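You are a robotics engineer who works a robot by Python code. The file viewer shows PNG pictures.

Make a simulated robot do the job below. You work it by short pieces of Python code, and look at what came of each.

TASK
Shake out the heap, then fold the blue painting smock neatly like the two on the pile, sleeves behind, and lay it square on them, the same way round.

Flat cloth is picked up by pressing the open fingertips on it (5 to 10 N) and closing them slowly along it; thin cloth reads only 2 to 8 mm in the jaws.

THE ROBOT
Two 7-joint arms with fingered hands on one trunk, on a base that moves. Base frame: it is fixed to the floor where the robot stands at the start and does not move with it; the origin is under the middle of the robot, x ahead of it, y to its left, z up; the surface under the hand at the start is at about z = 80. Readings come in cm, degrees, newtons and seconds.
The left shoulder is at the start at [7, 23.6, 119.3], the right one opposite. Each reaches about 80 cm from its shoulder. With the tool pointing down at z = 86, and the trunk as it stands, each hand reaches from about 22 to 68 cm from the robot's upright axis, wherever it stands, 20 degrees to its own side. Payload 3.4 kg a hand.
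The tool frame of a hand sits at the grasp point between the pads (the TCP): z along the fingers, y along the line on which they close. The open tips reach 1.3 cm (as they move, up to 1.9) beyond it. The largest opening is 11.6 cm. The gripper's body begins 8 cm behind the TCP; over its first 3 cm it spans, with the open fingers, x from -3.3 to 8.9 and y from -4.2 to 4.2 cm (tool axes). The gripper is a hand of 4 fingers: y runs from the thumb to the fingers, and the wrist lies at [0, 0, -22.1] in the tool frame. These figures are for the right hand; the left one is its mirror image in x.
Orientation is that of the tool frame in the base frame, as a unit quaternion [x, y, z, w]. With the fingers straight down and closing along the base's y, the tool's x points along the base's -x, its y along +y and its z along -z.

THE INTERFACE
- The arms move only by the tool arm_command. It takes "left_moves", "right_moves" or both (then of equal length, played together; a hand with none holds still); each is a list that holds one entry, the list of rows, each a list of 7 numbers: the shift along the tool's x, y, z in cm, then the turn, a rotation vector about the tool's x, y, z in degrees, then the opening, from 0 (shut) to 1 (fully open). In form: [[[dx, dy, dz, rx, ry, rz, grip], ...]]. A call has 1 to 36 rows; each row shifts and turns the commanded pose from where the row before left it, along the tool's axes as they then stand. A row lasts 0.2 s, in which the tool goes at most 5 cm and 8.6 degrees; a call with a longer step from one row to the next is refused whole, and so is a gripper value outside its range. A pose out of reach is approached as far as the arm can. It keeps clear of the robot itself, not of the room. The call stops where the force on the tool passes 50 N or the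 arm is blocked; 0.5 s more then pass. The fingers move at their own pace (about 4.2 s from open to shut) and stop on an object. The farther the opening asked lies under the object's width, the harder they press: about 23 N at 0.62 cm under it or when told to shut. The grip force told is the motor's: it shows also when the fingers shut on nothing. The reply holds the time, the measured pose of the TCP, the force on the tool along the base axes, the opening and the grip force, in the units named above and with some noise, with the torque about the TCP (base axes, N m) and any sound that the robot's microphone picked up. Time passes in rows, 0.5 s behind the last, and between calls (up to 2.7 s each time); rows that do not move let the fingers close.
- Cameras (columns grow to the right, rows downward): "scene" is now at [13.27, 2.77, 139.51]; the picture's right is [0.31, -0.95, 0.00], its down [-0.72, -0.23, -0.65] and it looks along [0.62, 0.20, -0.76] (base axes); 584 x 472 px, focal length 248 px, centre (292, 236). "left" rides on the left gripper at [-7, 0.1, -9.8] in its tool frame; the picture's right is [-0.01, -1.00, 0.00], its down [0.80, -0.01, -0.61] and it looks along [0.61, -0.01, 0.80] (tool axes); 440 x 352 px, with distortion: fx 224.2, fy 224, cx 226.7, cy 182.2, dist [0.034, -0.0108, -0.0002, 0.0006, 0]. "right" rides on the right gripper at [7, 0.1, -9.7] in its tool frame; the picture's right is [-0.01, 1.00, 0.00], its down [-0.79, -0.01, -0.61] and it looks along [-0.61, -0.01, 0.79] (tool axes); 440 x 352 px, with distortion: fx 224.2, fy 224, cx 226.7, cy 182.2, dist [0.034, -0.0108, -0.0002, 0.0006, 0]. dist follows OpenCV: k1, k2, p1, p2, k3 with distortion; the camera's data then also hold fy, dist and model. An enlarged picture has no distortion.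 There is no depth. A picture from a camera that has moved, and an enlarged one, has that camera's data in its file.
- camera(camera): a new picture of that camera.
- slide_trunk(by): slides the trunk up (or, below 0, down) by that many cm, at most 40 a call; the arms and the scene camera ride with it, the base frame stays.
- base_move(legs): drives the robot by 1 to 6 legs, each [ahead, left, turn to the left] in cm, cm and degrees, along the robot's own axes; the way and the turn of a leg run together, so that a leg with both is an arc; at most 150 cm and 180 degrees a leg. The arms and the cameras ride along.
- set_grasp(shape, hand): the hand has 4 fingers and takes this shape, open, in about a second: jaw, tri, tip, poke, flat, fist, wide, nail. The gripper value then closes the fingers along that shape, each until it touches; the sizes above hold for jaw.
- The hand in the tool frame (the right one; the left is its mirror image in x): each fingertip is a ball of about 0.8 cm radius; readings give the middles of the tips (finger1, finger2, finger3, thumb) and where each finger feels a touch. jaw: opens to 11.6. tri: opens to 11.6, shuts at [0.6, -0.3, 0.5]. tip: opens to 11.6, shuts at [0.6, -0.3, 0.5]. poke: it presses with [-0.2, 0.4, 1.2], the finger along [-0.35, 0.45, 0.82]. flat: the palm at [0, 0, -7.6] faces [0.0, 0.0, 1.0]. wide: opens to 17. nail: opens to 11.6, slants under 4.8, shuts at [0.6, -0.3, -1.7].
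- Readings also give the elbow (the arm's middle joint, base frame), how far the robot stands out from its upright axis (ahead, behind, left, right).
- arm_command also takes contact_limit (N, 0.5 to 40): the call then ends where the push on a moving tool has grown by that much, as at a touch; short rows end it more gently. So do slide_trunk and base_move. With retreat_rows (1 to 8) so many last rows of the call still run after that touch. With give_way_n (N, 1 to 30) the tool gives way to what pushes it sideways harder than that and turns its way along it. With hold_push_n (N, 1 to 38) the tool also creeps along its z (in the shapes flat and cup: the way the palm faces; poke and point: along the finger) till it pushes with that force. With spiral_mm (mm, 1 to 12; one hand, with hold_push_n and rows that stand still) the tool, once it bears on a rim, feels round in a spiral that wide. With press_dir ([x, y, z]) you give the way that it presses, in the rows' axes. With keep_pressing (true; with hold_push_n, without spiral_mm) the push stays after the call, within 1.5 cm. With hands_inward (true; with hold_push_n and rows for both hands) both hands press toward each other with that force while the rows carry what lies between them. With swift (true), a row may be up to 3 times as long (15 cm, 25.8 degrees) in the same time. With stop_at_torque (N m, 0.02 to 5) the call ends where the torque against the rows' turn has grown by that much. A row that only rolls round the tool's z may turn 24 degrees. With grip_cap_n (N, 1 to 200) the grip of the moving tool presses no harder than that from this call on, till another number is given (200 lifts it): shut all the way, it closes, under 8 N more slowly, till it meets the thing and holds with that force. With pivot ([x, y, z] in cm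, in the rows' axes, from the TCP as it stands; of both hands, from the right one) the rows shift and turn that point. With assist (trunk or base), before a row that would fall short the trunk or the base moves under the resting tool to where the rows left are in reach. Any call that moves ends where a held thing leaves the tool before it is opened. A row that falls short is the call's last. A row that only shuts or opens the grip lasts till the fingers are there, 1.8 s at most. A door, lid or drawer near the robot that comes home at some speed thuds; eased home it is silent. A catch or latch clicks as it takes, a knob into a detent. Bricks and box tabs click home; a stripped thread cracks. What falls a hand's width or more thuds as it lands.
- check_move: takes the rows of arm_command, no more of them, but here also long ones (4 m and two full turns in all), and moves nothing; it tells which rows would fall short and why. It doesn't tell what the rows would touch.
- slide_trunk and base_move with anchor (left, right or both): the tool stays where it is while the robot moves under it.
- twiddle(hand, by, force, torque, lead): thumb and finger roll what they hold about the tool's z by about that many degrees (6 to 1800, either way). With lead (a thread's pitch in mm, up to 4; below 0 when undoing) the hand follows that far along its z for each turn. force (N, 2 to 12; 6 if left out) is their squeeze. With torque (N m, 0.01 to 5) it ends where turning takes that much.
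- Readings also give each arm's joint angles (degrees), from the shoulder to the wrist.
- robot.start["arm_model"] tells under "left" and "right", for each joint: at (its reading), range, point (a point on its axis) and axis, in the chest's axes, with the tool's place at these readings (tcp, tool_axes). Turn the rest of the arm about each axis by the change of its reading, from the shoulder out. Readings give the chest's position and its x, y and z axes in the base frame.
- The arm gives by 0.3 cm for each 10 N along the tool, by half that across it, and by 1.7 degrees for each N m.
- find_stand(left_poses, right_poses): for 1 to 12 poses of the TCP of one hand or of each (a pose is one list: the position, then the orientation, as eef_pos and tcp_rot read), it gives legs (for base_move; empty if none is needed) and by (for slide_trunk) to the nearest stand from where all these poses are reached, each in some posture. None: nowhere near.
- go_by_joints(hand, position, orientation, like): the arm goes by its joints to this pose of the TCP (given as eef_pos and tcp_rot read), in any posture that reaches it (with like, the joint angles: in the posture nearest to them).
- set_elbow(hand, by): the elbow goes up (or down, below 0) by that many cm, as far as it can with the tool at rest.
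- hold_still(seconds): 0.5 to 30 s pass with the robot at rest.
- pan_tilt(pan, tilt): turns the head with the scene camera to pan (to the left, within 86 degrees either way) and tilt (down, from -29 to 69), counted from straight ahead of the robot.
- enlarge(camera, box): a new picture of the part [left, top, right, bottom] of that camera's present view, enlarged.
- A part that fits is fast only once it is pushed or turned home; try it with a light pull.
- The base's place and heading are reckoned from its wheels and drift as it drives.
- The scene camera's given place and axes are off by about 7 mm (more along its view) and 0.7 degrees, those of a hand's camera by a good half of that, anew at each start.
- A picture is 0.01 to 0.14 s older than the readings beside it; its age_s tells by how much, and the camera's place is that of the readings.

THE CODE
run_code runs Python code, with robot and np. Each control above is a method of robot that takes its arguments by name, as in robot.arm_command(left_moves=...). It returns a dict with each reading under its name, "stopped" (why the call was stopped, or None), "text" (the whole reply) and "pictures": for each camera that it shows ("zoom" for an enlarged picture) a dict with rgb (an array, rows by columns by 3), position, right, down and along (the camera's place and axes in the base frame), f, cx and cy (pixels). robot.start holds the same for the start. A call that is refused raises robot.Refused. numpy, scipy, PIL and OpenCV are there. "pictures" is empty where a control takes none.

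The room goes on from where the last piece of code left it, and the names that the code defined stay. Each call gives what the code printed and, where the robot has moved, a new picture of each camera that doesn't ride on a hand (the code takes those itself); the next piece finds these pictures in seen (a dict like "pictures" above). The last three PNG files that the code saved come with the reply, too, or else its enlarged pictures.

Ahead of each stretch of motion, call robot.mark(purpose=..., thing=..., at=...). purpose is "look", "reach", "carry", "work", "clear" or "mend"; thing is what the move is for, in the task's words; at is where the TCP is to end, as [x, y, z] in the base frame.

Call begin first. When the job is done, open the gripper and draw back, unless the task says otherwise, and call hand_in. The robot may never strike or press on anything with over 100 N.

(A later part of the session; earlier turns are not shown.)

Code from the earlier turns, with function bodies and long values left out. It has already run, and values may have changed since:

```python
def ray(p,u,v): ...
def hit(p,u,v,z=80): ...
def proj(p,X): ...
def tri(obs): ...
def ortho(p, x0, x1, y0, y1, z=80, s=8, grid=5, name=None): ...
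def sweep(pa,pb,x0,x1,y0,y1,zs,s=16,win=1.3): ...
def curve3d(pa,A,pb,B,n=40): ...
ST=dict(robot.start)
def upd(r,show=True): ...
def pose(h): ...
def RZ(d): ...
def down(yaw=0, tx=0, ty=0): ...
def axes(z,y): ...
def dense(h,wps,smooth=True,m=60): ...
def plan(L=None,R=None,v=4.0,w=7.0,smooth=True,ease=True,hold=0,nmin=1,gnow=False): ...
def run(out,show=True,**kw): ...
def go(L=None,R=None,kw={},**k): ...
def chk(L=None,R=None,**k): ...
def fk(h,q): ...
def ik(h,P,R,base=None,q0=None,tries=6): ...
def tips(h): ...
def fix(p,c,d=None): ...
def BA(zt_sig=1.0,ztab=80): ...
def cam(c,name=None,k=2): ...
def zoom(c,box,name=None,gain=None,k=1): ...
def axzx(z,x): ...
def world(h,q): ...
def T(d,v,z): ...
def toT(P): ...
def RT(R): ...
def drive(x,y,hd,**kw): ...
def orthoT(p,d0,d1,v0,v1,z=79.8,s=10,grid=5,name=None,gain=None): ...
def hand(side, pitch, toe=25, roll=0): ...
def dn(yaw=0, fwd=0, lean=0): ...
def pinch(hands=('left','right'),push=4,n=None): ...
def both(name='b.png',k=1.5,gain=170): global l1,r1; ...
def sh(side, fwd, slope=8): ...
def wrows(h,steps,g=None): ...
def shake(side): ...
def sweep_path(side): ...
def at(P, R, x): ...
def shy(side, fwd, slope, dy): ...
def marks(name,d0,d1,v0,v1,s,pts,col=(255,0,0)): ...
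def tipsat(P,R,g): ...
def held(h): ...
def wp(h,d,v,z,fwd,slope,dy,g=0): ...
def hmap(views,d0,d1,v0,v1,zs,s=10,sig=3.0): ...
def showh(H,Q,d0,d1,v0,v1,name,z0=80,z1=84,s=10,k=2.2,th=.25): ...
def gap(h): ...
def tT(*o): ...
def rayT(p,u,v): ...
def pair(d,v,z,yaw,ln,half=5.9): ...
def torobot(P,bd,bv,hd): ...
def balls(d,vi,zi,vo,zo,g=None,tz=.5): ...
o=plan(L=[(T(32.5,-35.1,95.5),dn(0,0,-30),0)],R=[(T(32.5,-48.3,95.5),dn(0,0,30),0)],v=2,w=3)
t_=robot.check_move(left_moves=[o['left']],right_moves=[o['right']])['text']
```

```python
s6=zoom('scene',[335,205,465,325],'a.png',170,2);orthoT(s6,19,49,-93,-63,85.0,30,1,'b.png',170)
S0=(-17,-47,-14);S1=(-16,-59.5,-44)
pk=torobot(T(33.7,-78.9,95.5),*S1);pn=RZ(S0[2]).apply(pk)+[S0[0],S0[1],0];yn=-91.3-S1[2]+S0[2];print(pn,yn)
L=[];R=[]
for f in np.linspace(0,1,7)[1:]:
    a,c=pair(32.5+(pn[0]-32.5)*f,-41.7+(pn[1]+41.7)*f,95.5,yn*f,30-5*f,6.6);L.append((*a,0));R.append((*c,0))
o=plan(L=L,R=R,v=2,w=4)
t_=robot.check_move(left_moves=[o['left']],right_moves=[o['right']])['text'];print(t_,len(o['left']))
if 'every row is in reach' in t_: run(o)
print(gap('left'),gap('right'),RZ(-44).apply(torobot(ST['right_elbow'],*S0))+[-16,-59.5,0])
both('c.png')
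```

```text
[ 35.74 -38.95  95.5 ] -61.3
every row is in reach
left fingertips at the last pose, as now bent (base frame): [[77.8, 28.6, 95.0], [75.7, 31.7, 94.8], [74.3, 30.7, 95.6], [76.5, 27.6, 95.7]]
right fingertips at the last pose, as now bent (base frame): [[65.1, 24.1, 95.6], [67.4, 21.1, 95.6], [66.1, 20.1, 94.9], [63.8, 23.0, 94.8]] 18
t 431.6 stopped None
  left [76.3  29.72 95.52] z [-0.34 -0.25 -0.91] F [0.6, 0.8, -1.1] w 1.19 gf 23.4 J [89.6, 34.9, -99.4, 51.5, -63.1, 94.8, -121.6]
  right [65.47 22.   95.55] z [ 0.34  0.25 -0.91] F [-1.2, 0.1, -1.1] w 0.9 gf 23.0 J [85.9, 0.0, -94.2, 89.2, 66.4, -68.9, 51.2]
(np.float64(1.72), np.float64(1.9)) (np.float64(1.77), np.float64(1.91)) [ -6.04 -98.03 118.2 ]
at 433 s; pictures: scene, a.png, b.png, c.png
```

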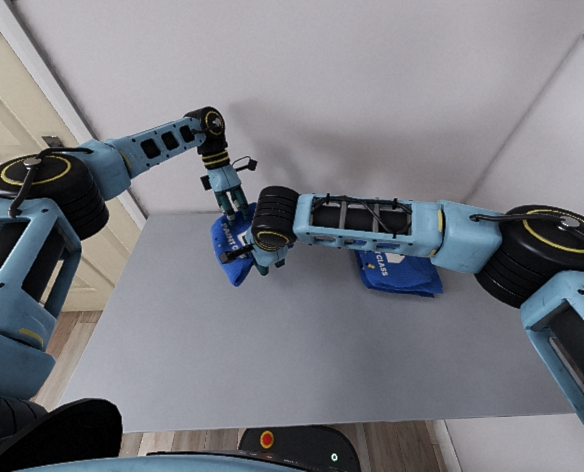

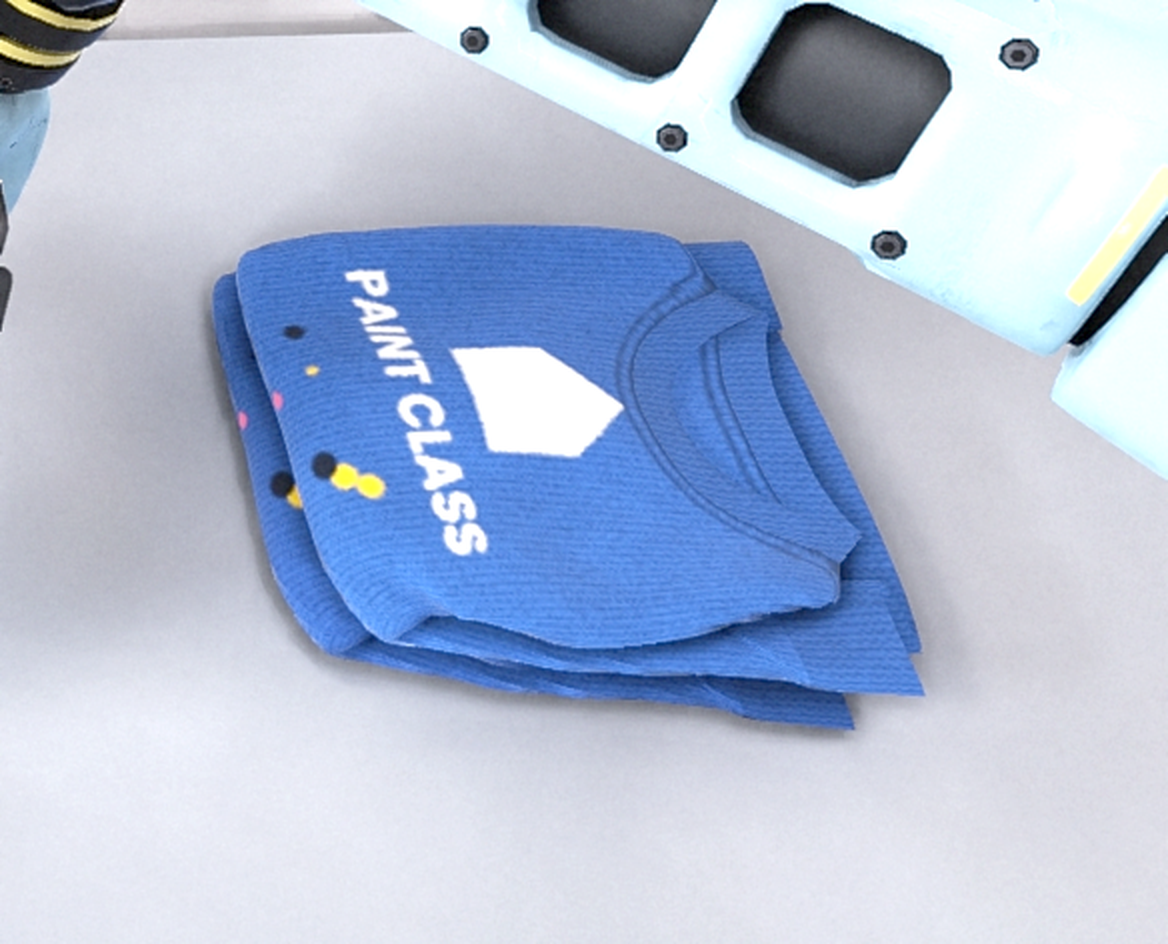

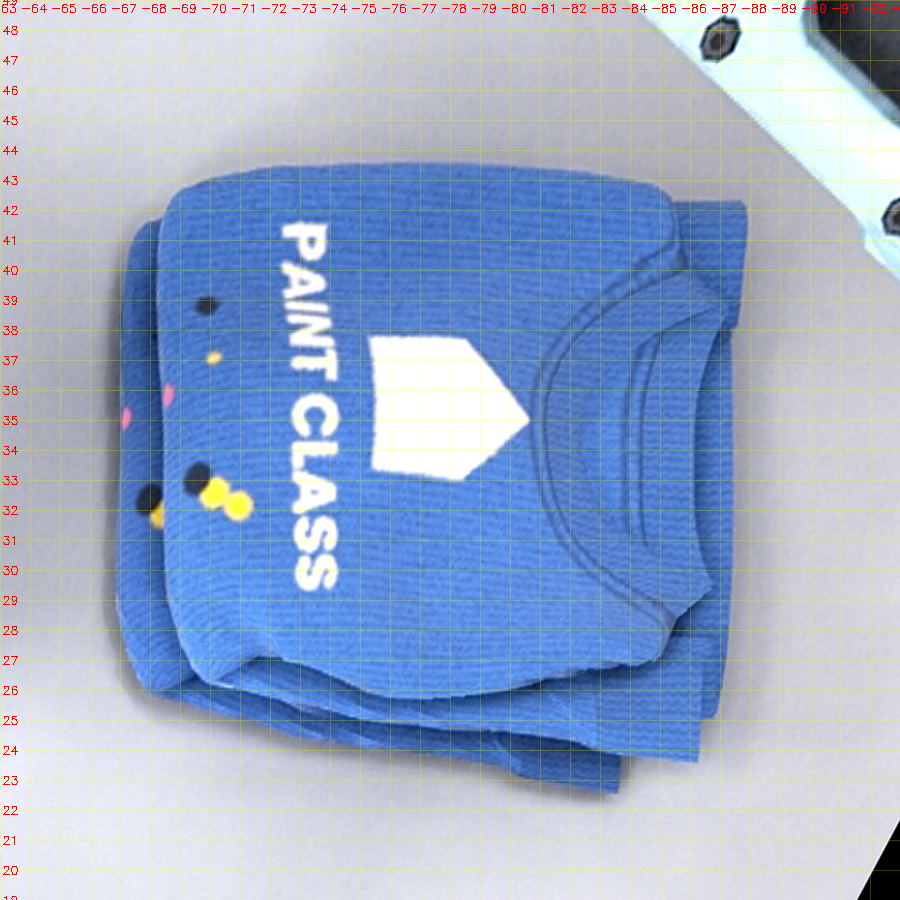

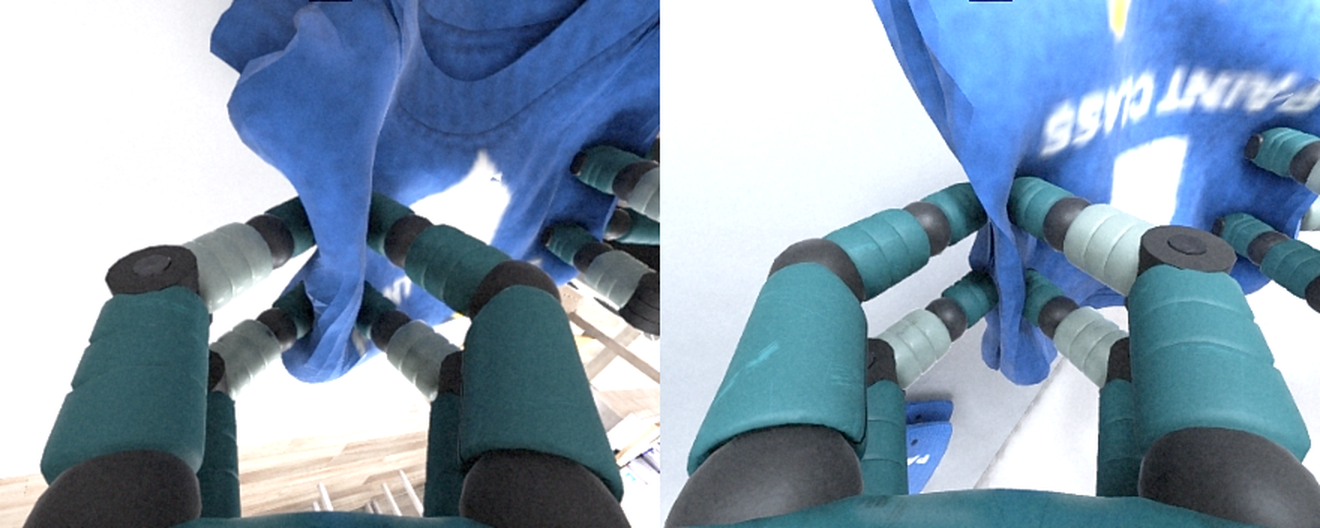

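```python
zoom('left',[110,0,440,264],'a.png',170,2)
zoom('right',[110,0,440,264],'b.png',170,2)
zoom('scene',[190,190,300,300],'c.png',170,1.7)
print(np.linalg.norm(pose('left')[0]-pose('right')[0]))
```

```text
13.299932330654919
at 433 s; pictures: a.png, b.png, c.png
```

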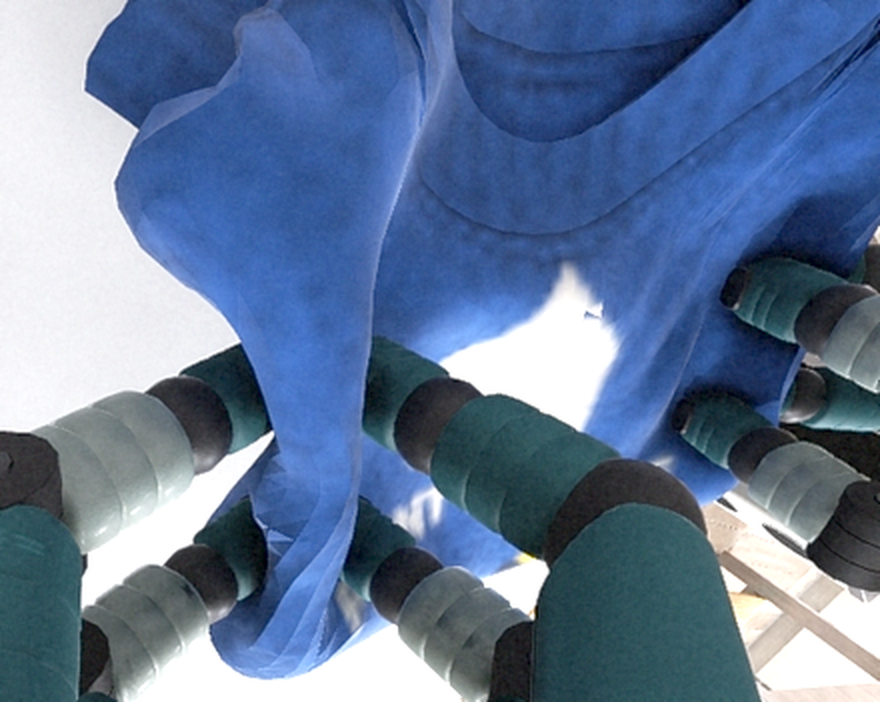

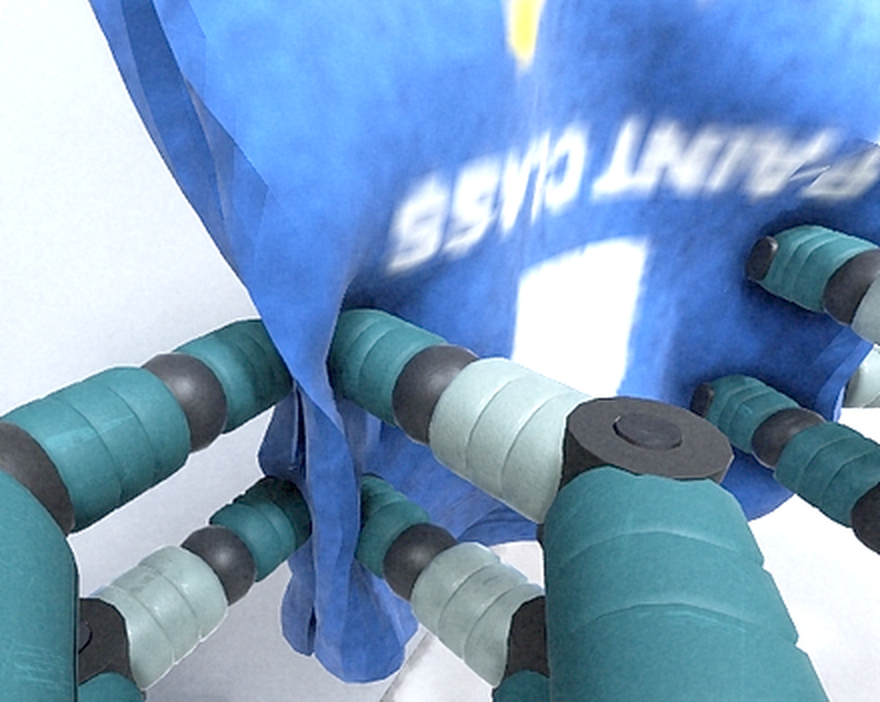

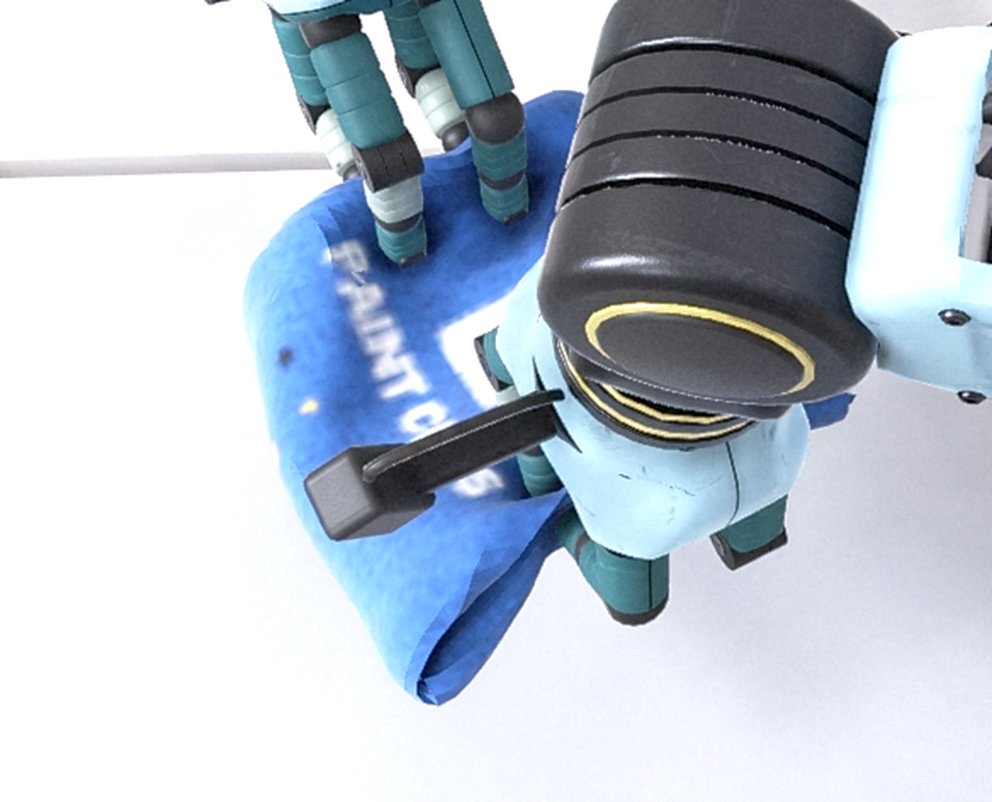

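```python
drive(*T(-16,-59.3,0)[:2],7-44)
print(gap('left'),gap('right'),toT(pose('left')[0]),toT(pose('right')[0]),toT(ST['right_elbow']))
s1=zoom('scene',[185,190,335,340],'a.png',170,2);orthoT(s1,14,54,-98,-58,85.0,24,1,'b.png',170)
both('c.png')
```

```text
t 435.0 stopped None
  left [ 80.58 -13.55  95.53] z [-0.42 -0.05 -0.91] F [1.0, 0.5, -0.7] w 1.19 gf 23.0 J [89.6, 34.6, -99.4, 51.1, -63.1, 95.0, -121.6]
  right [ 67.35 -14.87  95.53] z [ 0.42  0.05 -0.9 ] F [-0.8, 0.8, -1.1] w 0.9 gf 22.8 J [85.9, 0.0, -94.2, 89.2, 66.4, -68.8, 51.2]
[21.72, -0.81, -36.6]
(np.float64(1.75), np.float64(1.72)) (np.float64(1.77), np.float64(1.91)) [ 40.62 -79.29  95.53] [ 27.33 -78.99  95.53] [ -5.63 -98.35 118.2 ]
at 438 s; pictures: scene, a.png, b.png, c.png
```

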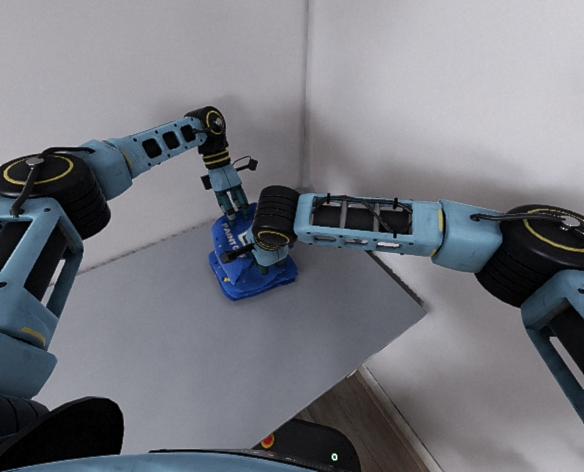

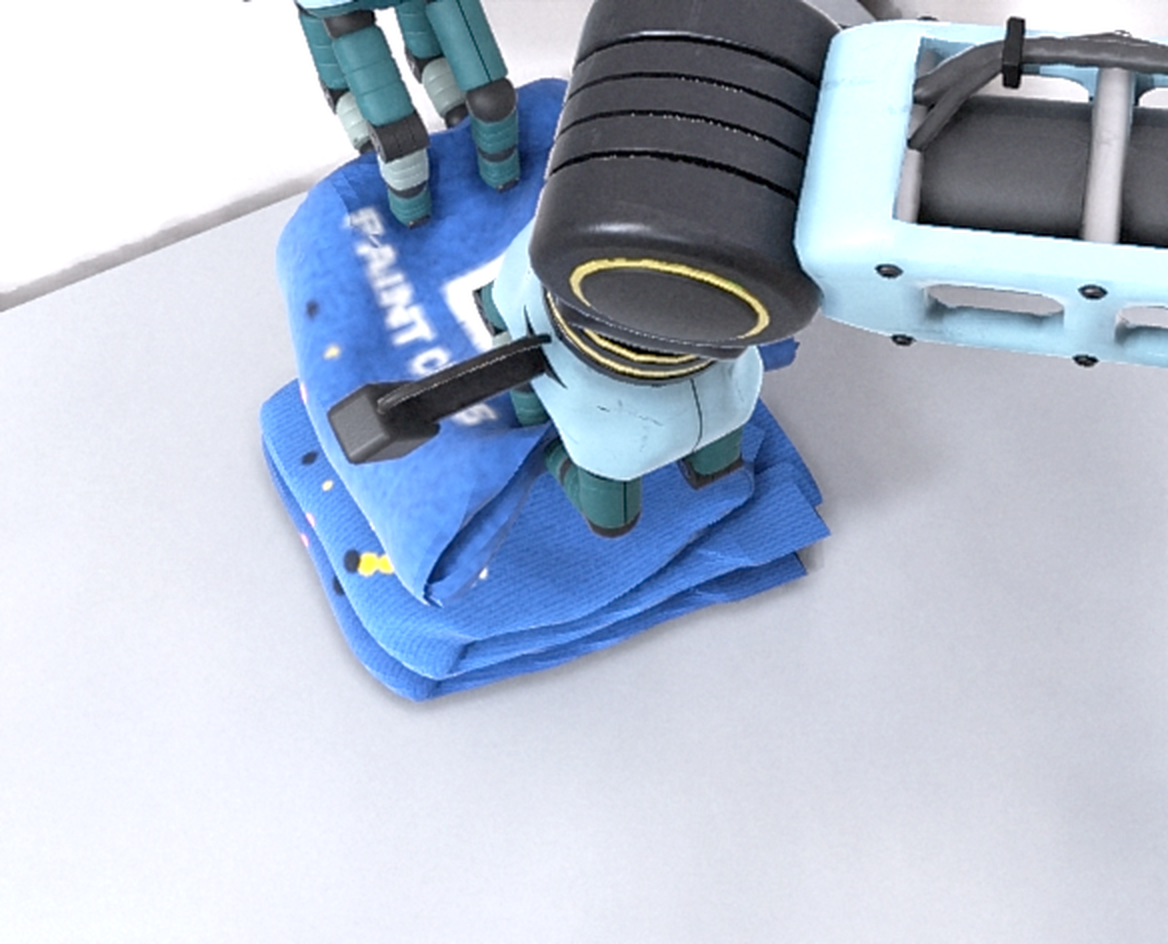

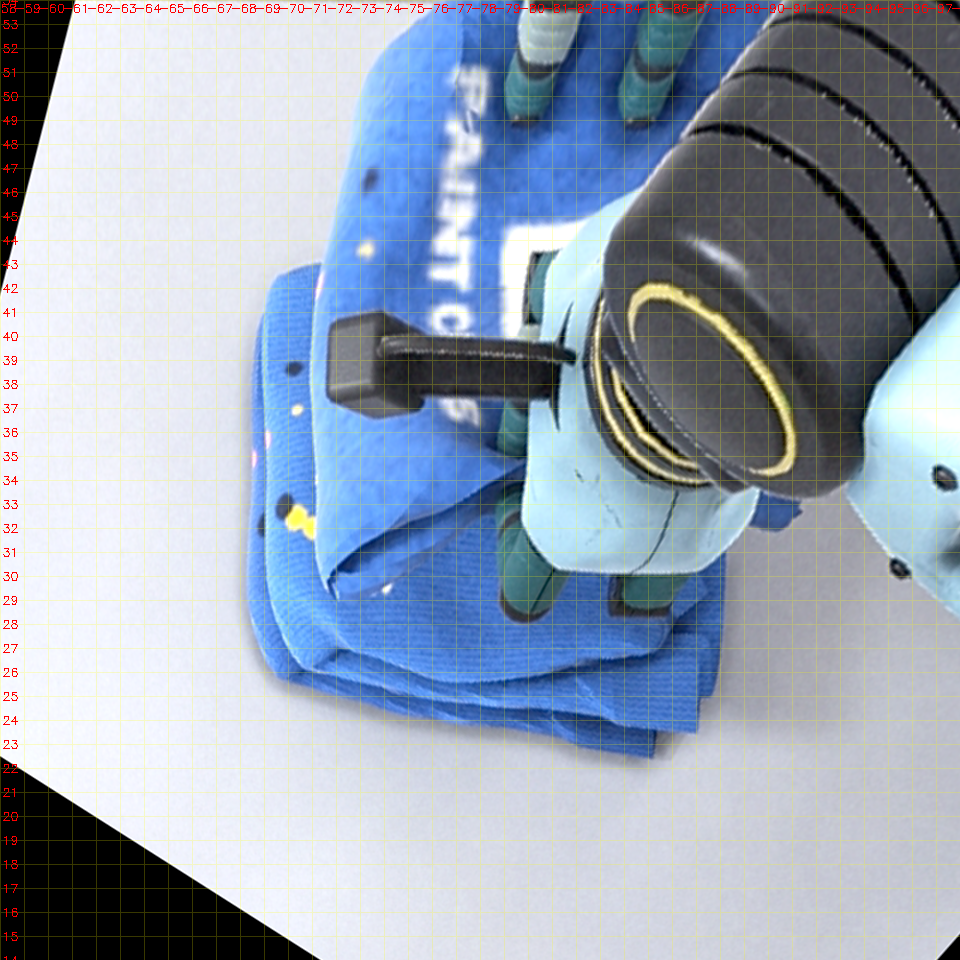

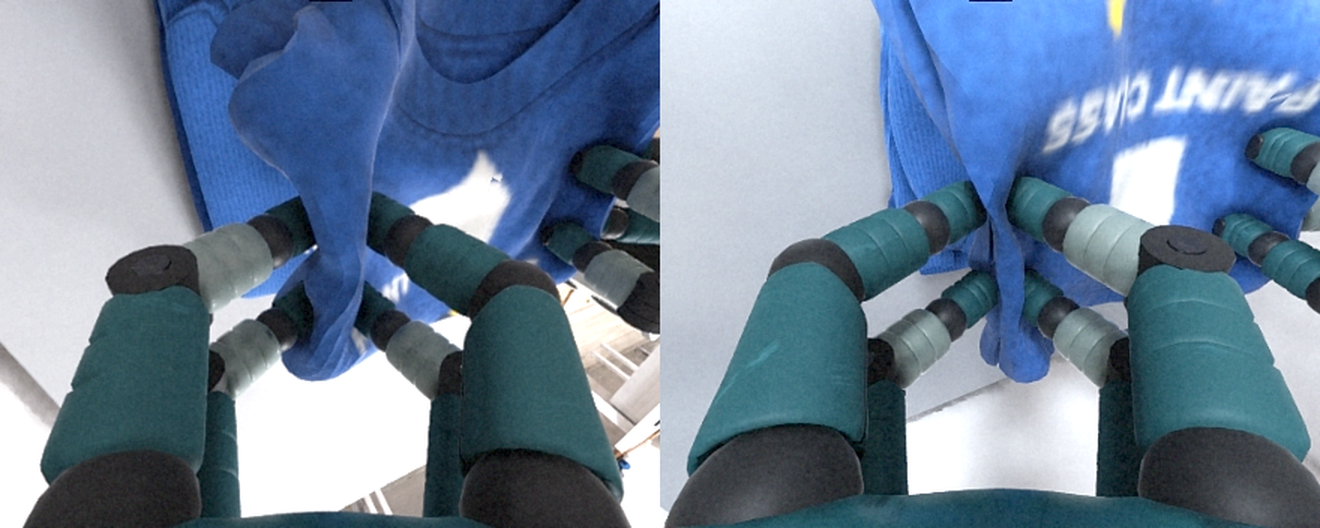

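```python
zr=zoom('right',[110,0,440,264],'a.png',170,2)
zs_=zoom('scene',[200,205,290,295],'b.png',170,2)
print(toT(zs_['position']))
for z in (93,94,95):
    print(z,[toT(hit(s1,u/2,v/2,z)).round(1) for u,v in((362,220),(480,415),(433,603),(313,309),(332,352))])
```

```text
[ -4.46 -67.19 140.54]
93 [array([ 42.6, -76.1,  93. ]), array([ 30.8, -75.9,  93. ]), array([ 24.4, -71.2,  93. ]), array([ 39.1, -72.6,  93. ]), array([ 36.6, -72.4,  93. ])]
94 [array([ 41.6, -75.9,  94. ]), array([ 30.1, -75.8,  94. ]), array([ 23.8, -71.1,  94. ]), array([ 38.2, -72.5,  94. ]), array([ 35.8, -72.3,  94. ])]
95 [array([ 40.6, -75.7,  95. ]), array([ 29.3, -75.6,  95. ]), array([ 23.2, -71. ,  95. ]), array([ 37.3, -72.3,  95. ]), array([ 34.9, -72.2,  95. ])]
at 438 s; pictures: a.png, b.png
```

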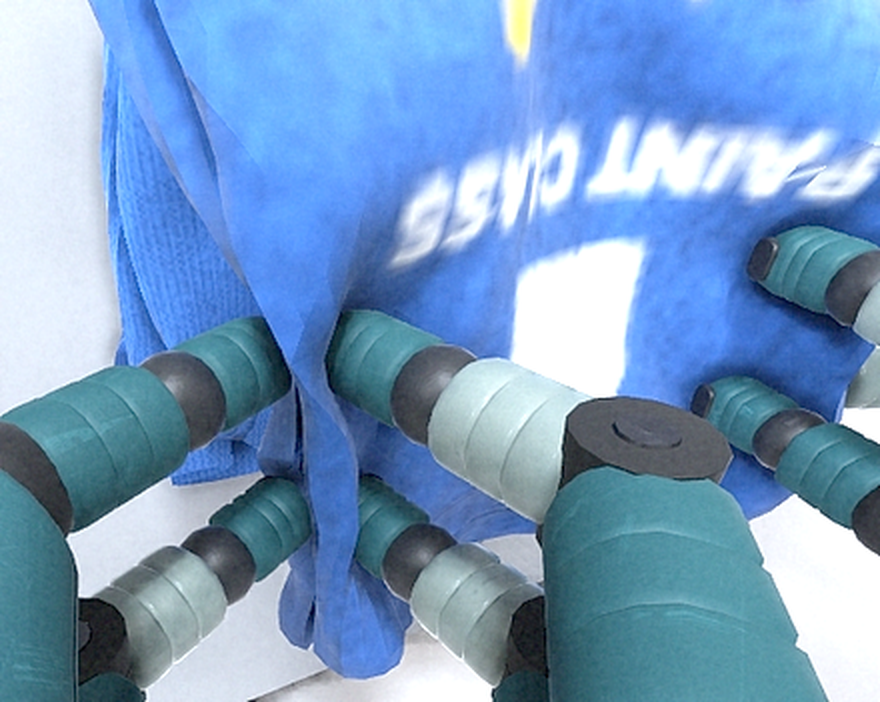

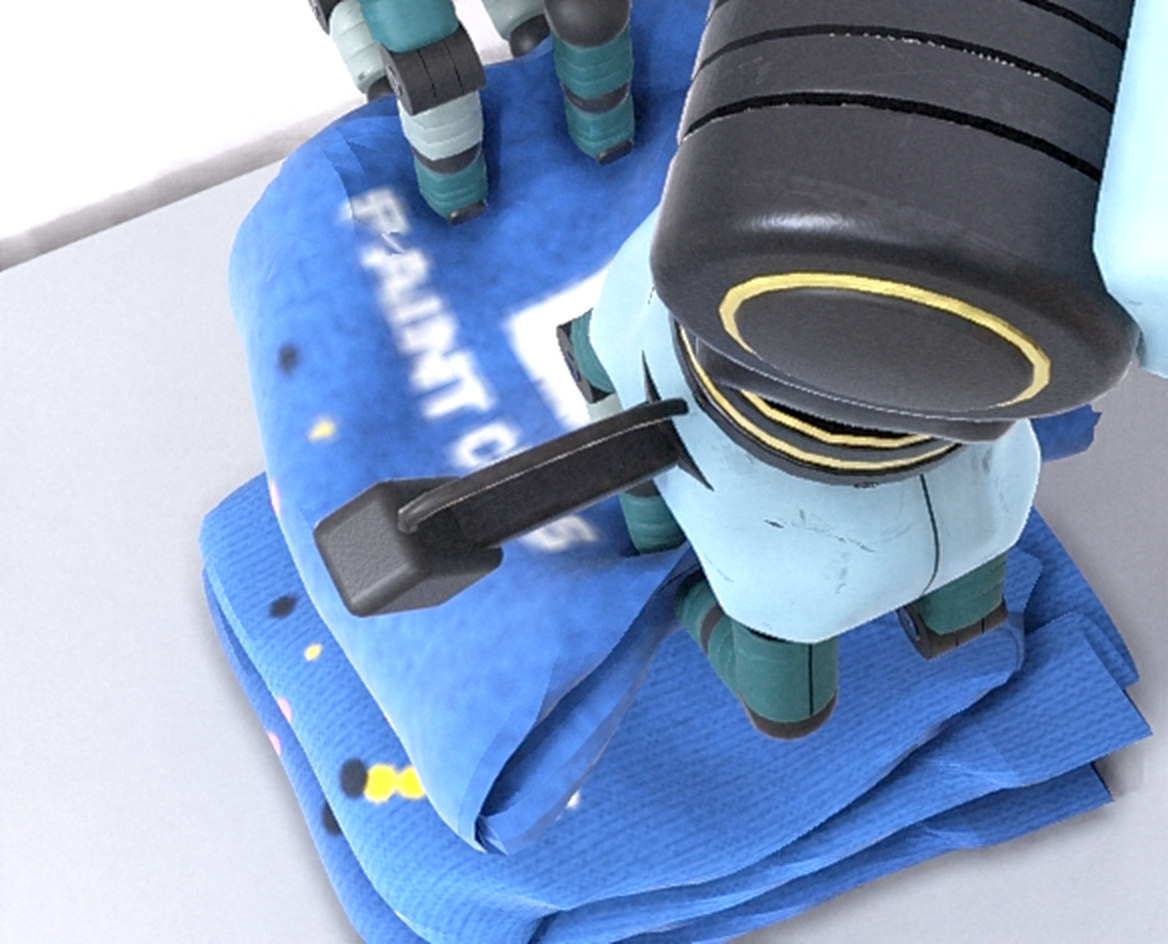

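```python
print('house corner',tT((zs_,505,318),(zr,645,240)))
print('S',tT((zs_,563,535),(zr,418,215)))
print('T foot',tT((zs_,425,412),(zr,628,118)))
print('P foot',tT((zs_,345,210),(zr,828,135)))
print('pile hem corner',tT((zs_,1152,736),(zr,172,484)))
print('pile yellow', tT((s6,371,486),(zs_,408,783)), 'dark',tT((s6,294,332),(zs_,282,606)))
for z in (89,90,91,92): print(z,toT(hit(zs_,490/2,850/2,z)).round(1),toT(hit(zs_,272/2,497/2,z)).round(1))
```

```text
house corner (array([ 36.7, -77. ,  94. ]), [0.25, 0.25])
S (array([ 32.3, -76.2,  91.1]), [0.07, 0.07])
T foot (array([ 33.8, -74.1,  95.4]), [0.16, 0.16])
P foot (array([ 41.2, -75.1,  94.7]), [0.17, 0.17])
pile hem corner (array([ 26.1, -89.1,  80.7]), [0.7, 0.7])
pile yellow (array([ 32. , -70.9,  85.1]), [0.04, 0.04]) dark (array([ 39.5, -70.3,  84. ]), [0.06, 0.06])
89 [ 26.8 -71.5  89. ] [ 38.7 -71.   89. ]
90 [ 26.2 -71.4  90. ] [ 37.9 -70.9  90. ]
91 [ 25.6 -71.4  91. ] [ 37.1 -70.9  91. ]
92 [ 25.  -71.3  92. ] [ 36.2 -70.8  92. ]
at 438 s; pictures: none, as the robot has not moved
```

```python
robot.mark(purpose='carry',thing='folded smock',at=list(map(float,T(40.4,-78.8,88))))
L=[];R=[]
for v,z,half,ln in((-77.7,93,6.6,25),(-77.7,91.3,6.6,25),(-78.3,89.5,6.55,25),(-78.7,88.2,6.5,25)):
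    a,c=pair(33.9,v,z,-91.3,ln,half);L.append((*a,0));R.append((*c,0))
o=plan(L=L,R=R,v=1.0,w=3)
t_=robot.check_move(left_moves=[o['left']],right_moves=[o['right']])['text'];print(t_,len(o['left']))
if 'every row is in reach' in t_: run(o)
print(gap('left'),gap('right'))
s1=zoom('scene',[195,205,315,325],'a.png',170,2);orthoT(s1,19,49,-93,-63,87.0,30,1,'b.png',170)
both('c.png')
```

```text
every row is in reach
left fingertips at the last pose, as now bent (base frame): [[81.1, -14.9, 87.7], [80.8, -11.1, 87.5], [79.2, -11.2, 88.3], [79.5, -15.1, 88.5]]
right fingertips at the last pose, as now bent (base frame): [[68.0, -12.4, 88.3], [68.6, -16.2, 88.2], [67.0, -16.3, 87.6], [66.3, -12.8, 87.5]] 10
t 441.0 stopped None
  left [ 80.3  -13.09  88.26] z [-0.42 -0.04 -0.91] F [1.9, 1.1, 0.1] w 1.19 gf 22.9 J [81.7, 32.0, -99.8, 46.0, -64.6, 89.1, -126.5]
  right [ 67.39 -14.31  88.24] z [ 0.42  0.05 -0.9 ] F [-1.4, 1.6, 0.2] w 0.9 gf 22.8 J [78.4, -2.1, -99.9, 84.4, 59.1, -62.7, 52.4]
(np.float64(1.75), np.float64(1.72)) (np.float64(1.77), np.float64(1.91))
at 444 s; pictures: scene, a.png, b.png, c.png
```

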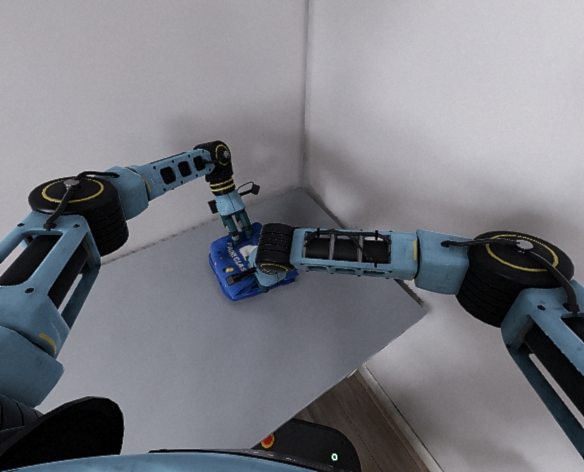

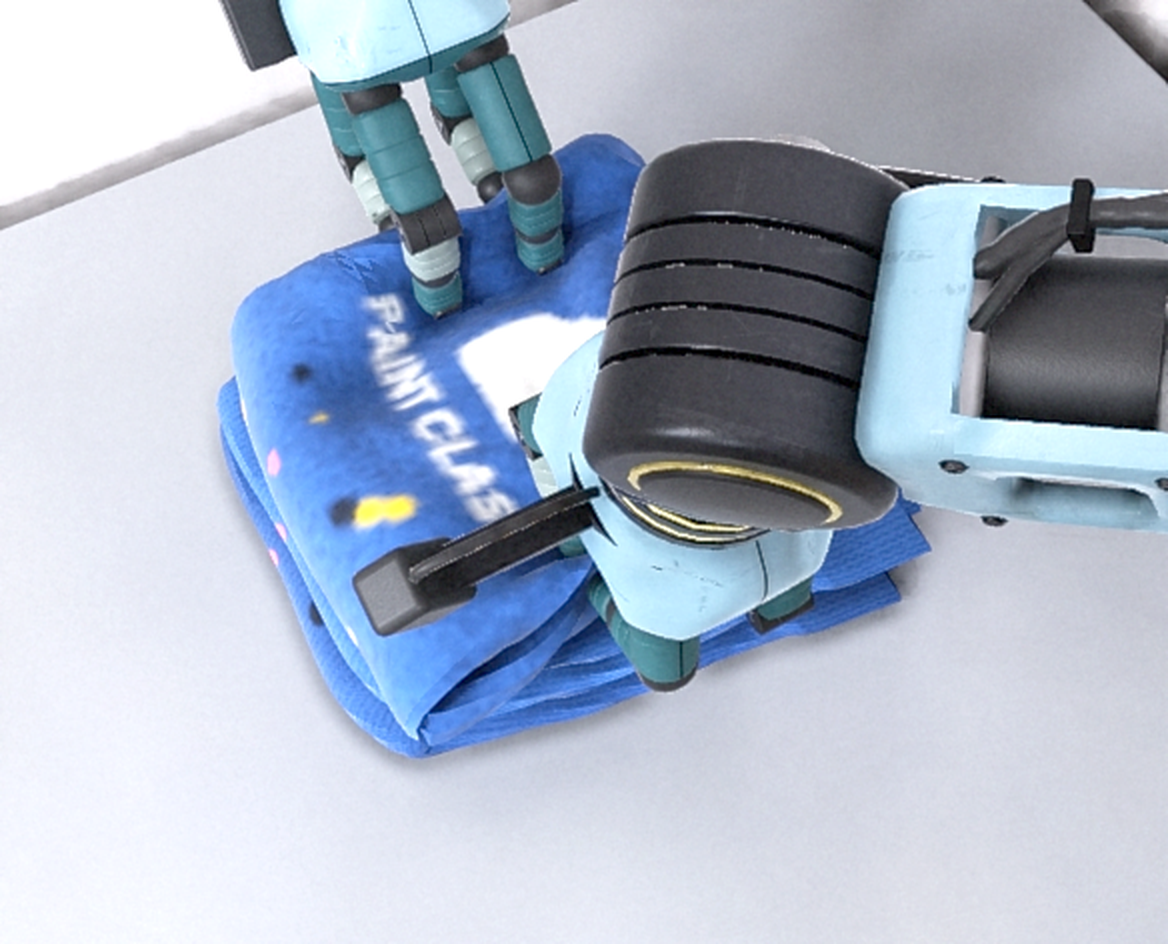

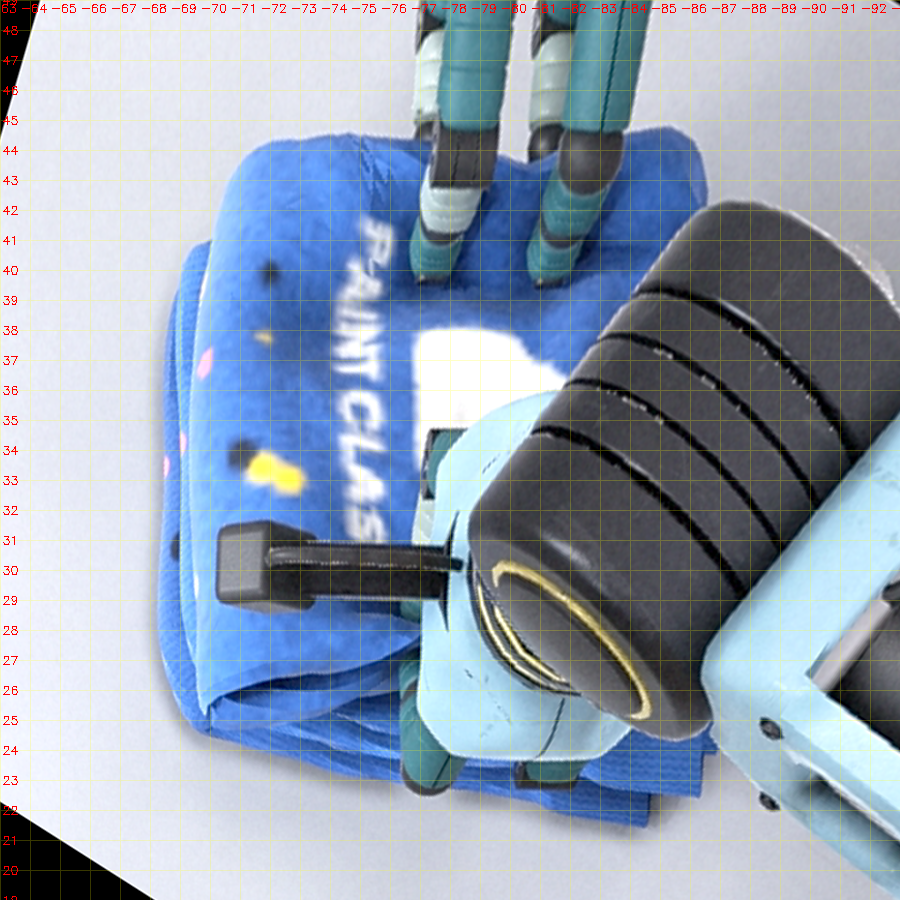

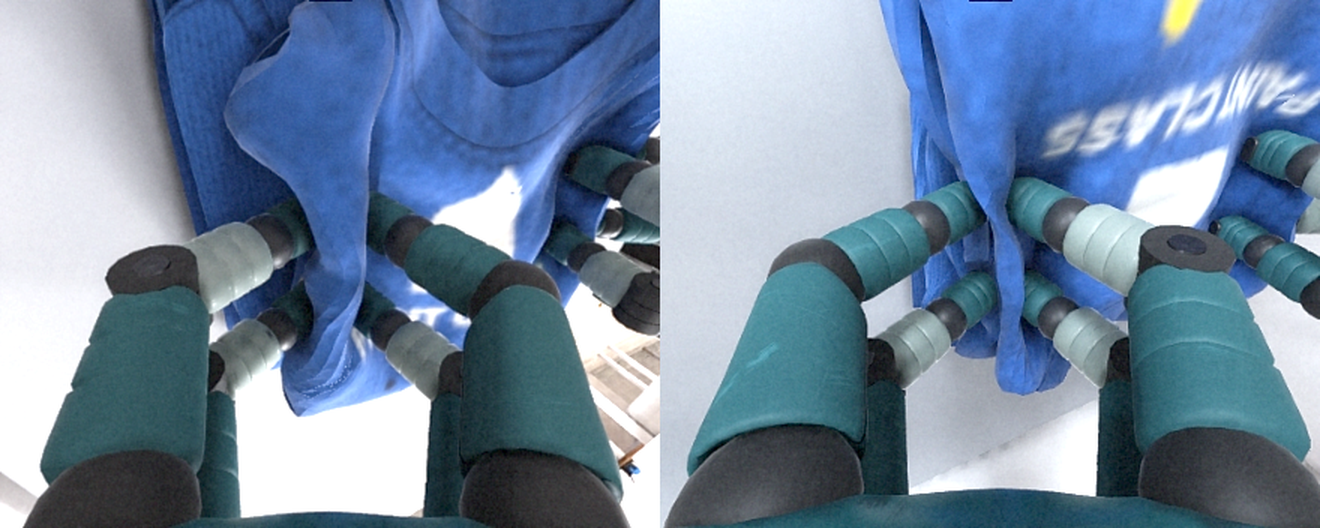

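```python
zl=zoom('left',[80,0,330,200],'a.png',130,2)
zr=zoom('right',[130,60,380,280],'b.png',130,2)
```

```text
at 445 s; pictures: a.png, b.png
```

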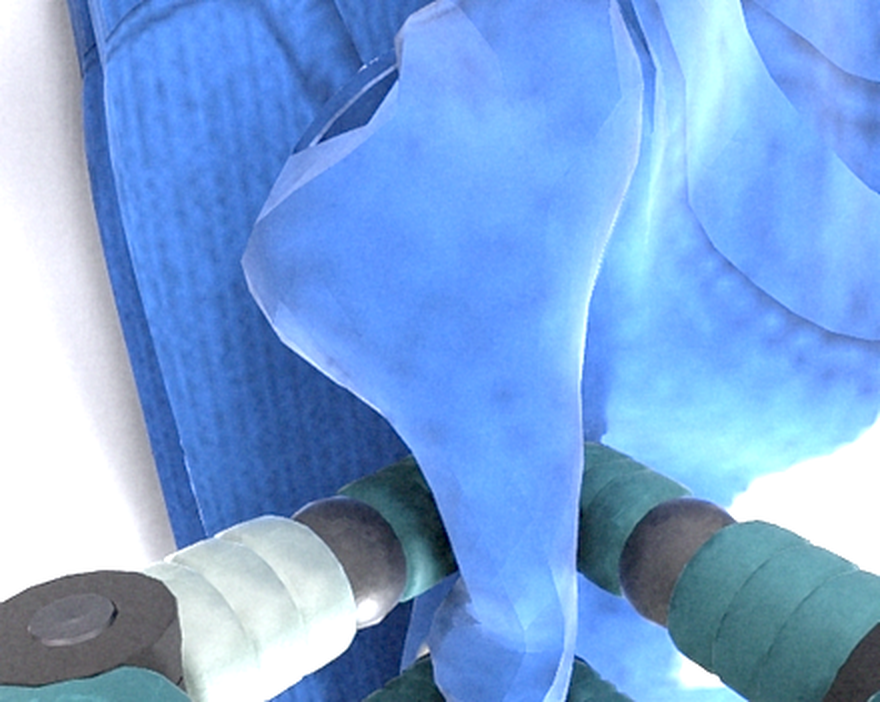

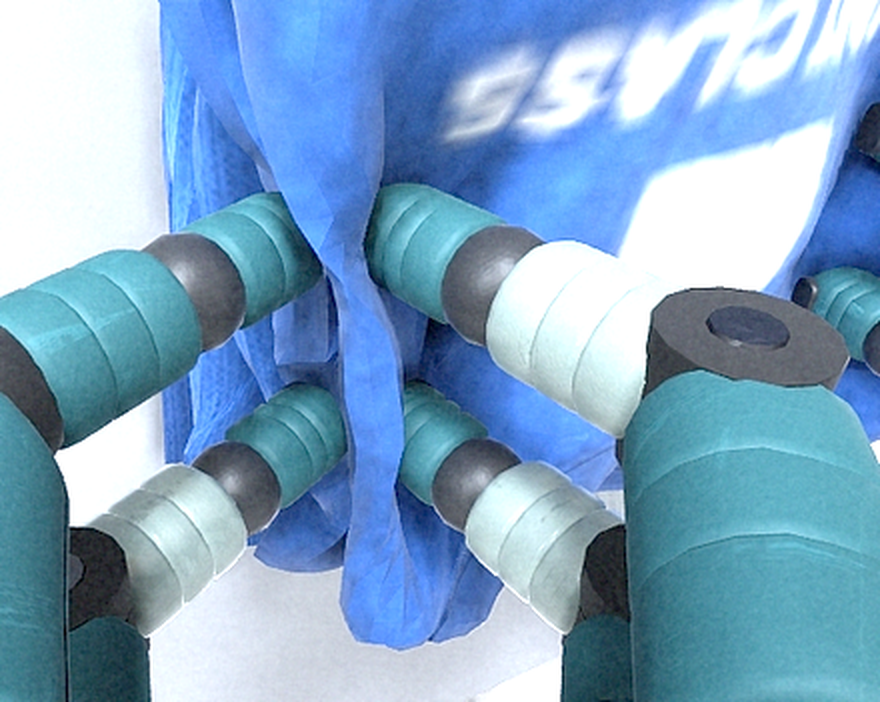

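```python
for z in (85.5,86.5,87.5):
    print(z,'L hem',[toT(hit(zl,u/2,v/2,z)).round(1) for u,v in((300,150),(395,58))],'pile corner',toT(hit(zl,105/2,45/2,z)).round(1))
    print(z,'R end',[toT(hit(zr,u/2,v/2,z)).round(1) for u,v in((255,555),(300,572),(280,362),(330,360))])
l1=cam('left');r1=cam('right')
orthoT(l1,24,48,-93,-69,86,36,1,'a.png',130)
orthoT(r1,20,44,-93,-66,86,32,1,'b.png',130)
zoom('left',[180,0,440,208],'c.png',130,2)
```

```text
85.5 L hem [array([ 41.9, -84.7,  85.5]), array([ 40.6, -85.6,  85.5])] pile corner [ 43.8 -85.8  85.5]
85.5 R end [array([ 26. , -85.7,  85.5]), array([ 27.1, -87. ,  85.5]), array([ 27.2, -80.4,  85.5]), array([ 28.3, -80.7,  85.5])]
86.5 L hem [array([ 42.1, -84.8,  86.5]), array([ 40.9, -85.6,  86.5])] pile corner [ 43.8 -85.8  86.5]
86.5 R end [array([ 25.8, -84.5,  86.5]), array([ 26.8, -85.7,  86.5]), array([ 26.9, -79.6,  86.5]), array([ 27.9, -79.9,  86.5])]
87.5 L hem [array([ 42.3, -84.9,  87.5]), array([ 41.2, -85.7,  87.5])] pile corner [ 43.9 -85.8  87.5]
87.5 R end [array([ 25.6, -83.3,  87.5]), array([ 26.5, -84.4,  87.5]), array([ 26.6, -78.9,  87.5]), array([ 27.5, -79.1,  87.5])]
at 445 s; pictures: a.png, b.png, c.png
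```

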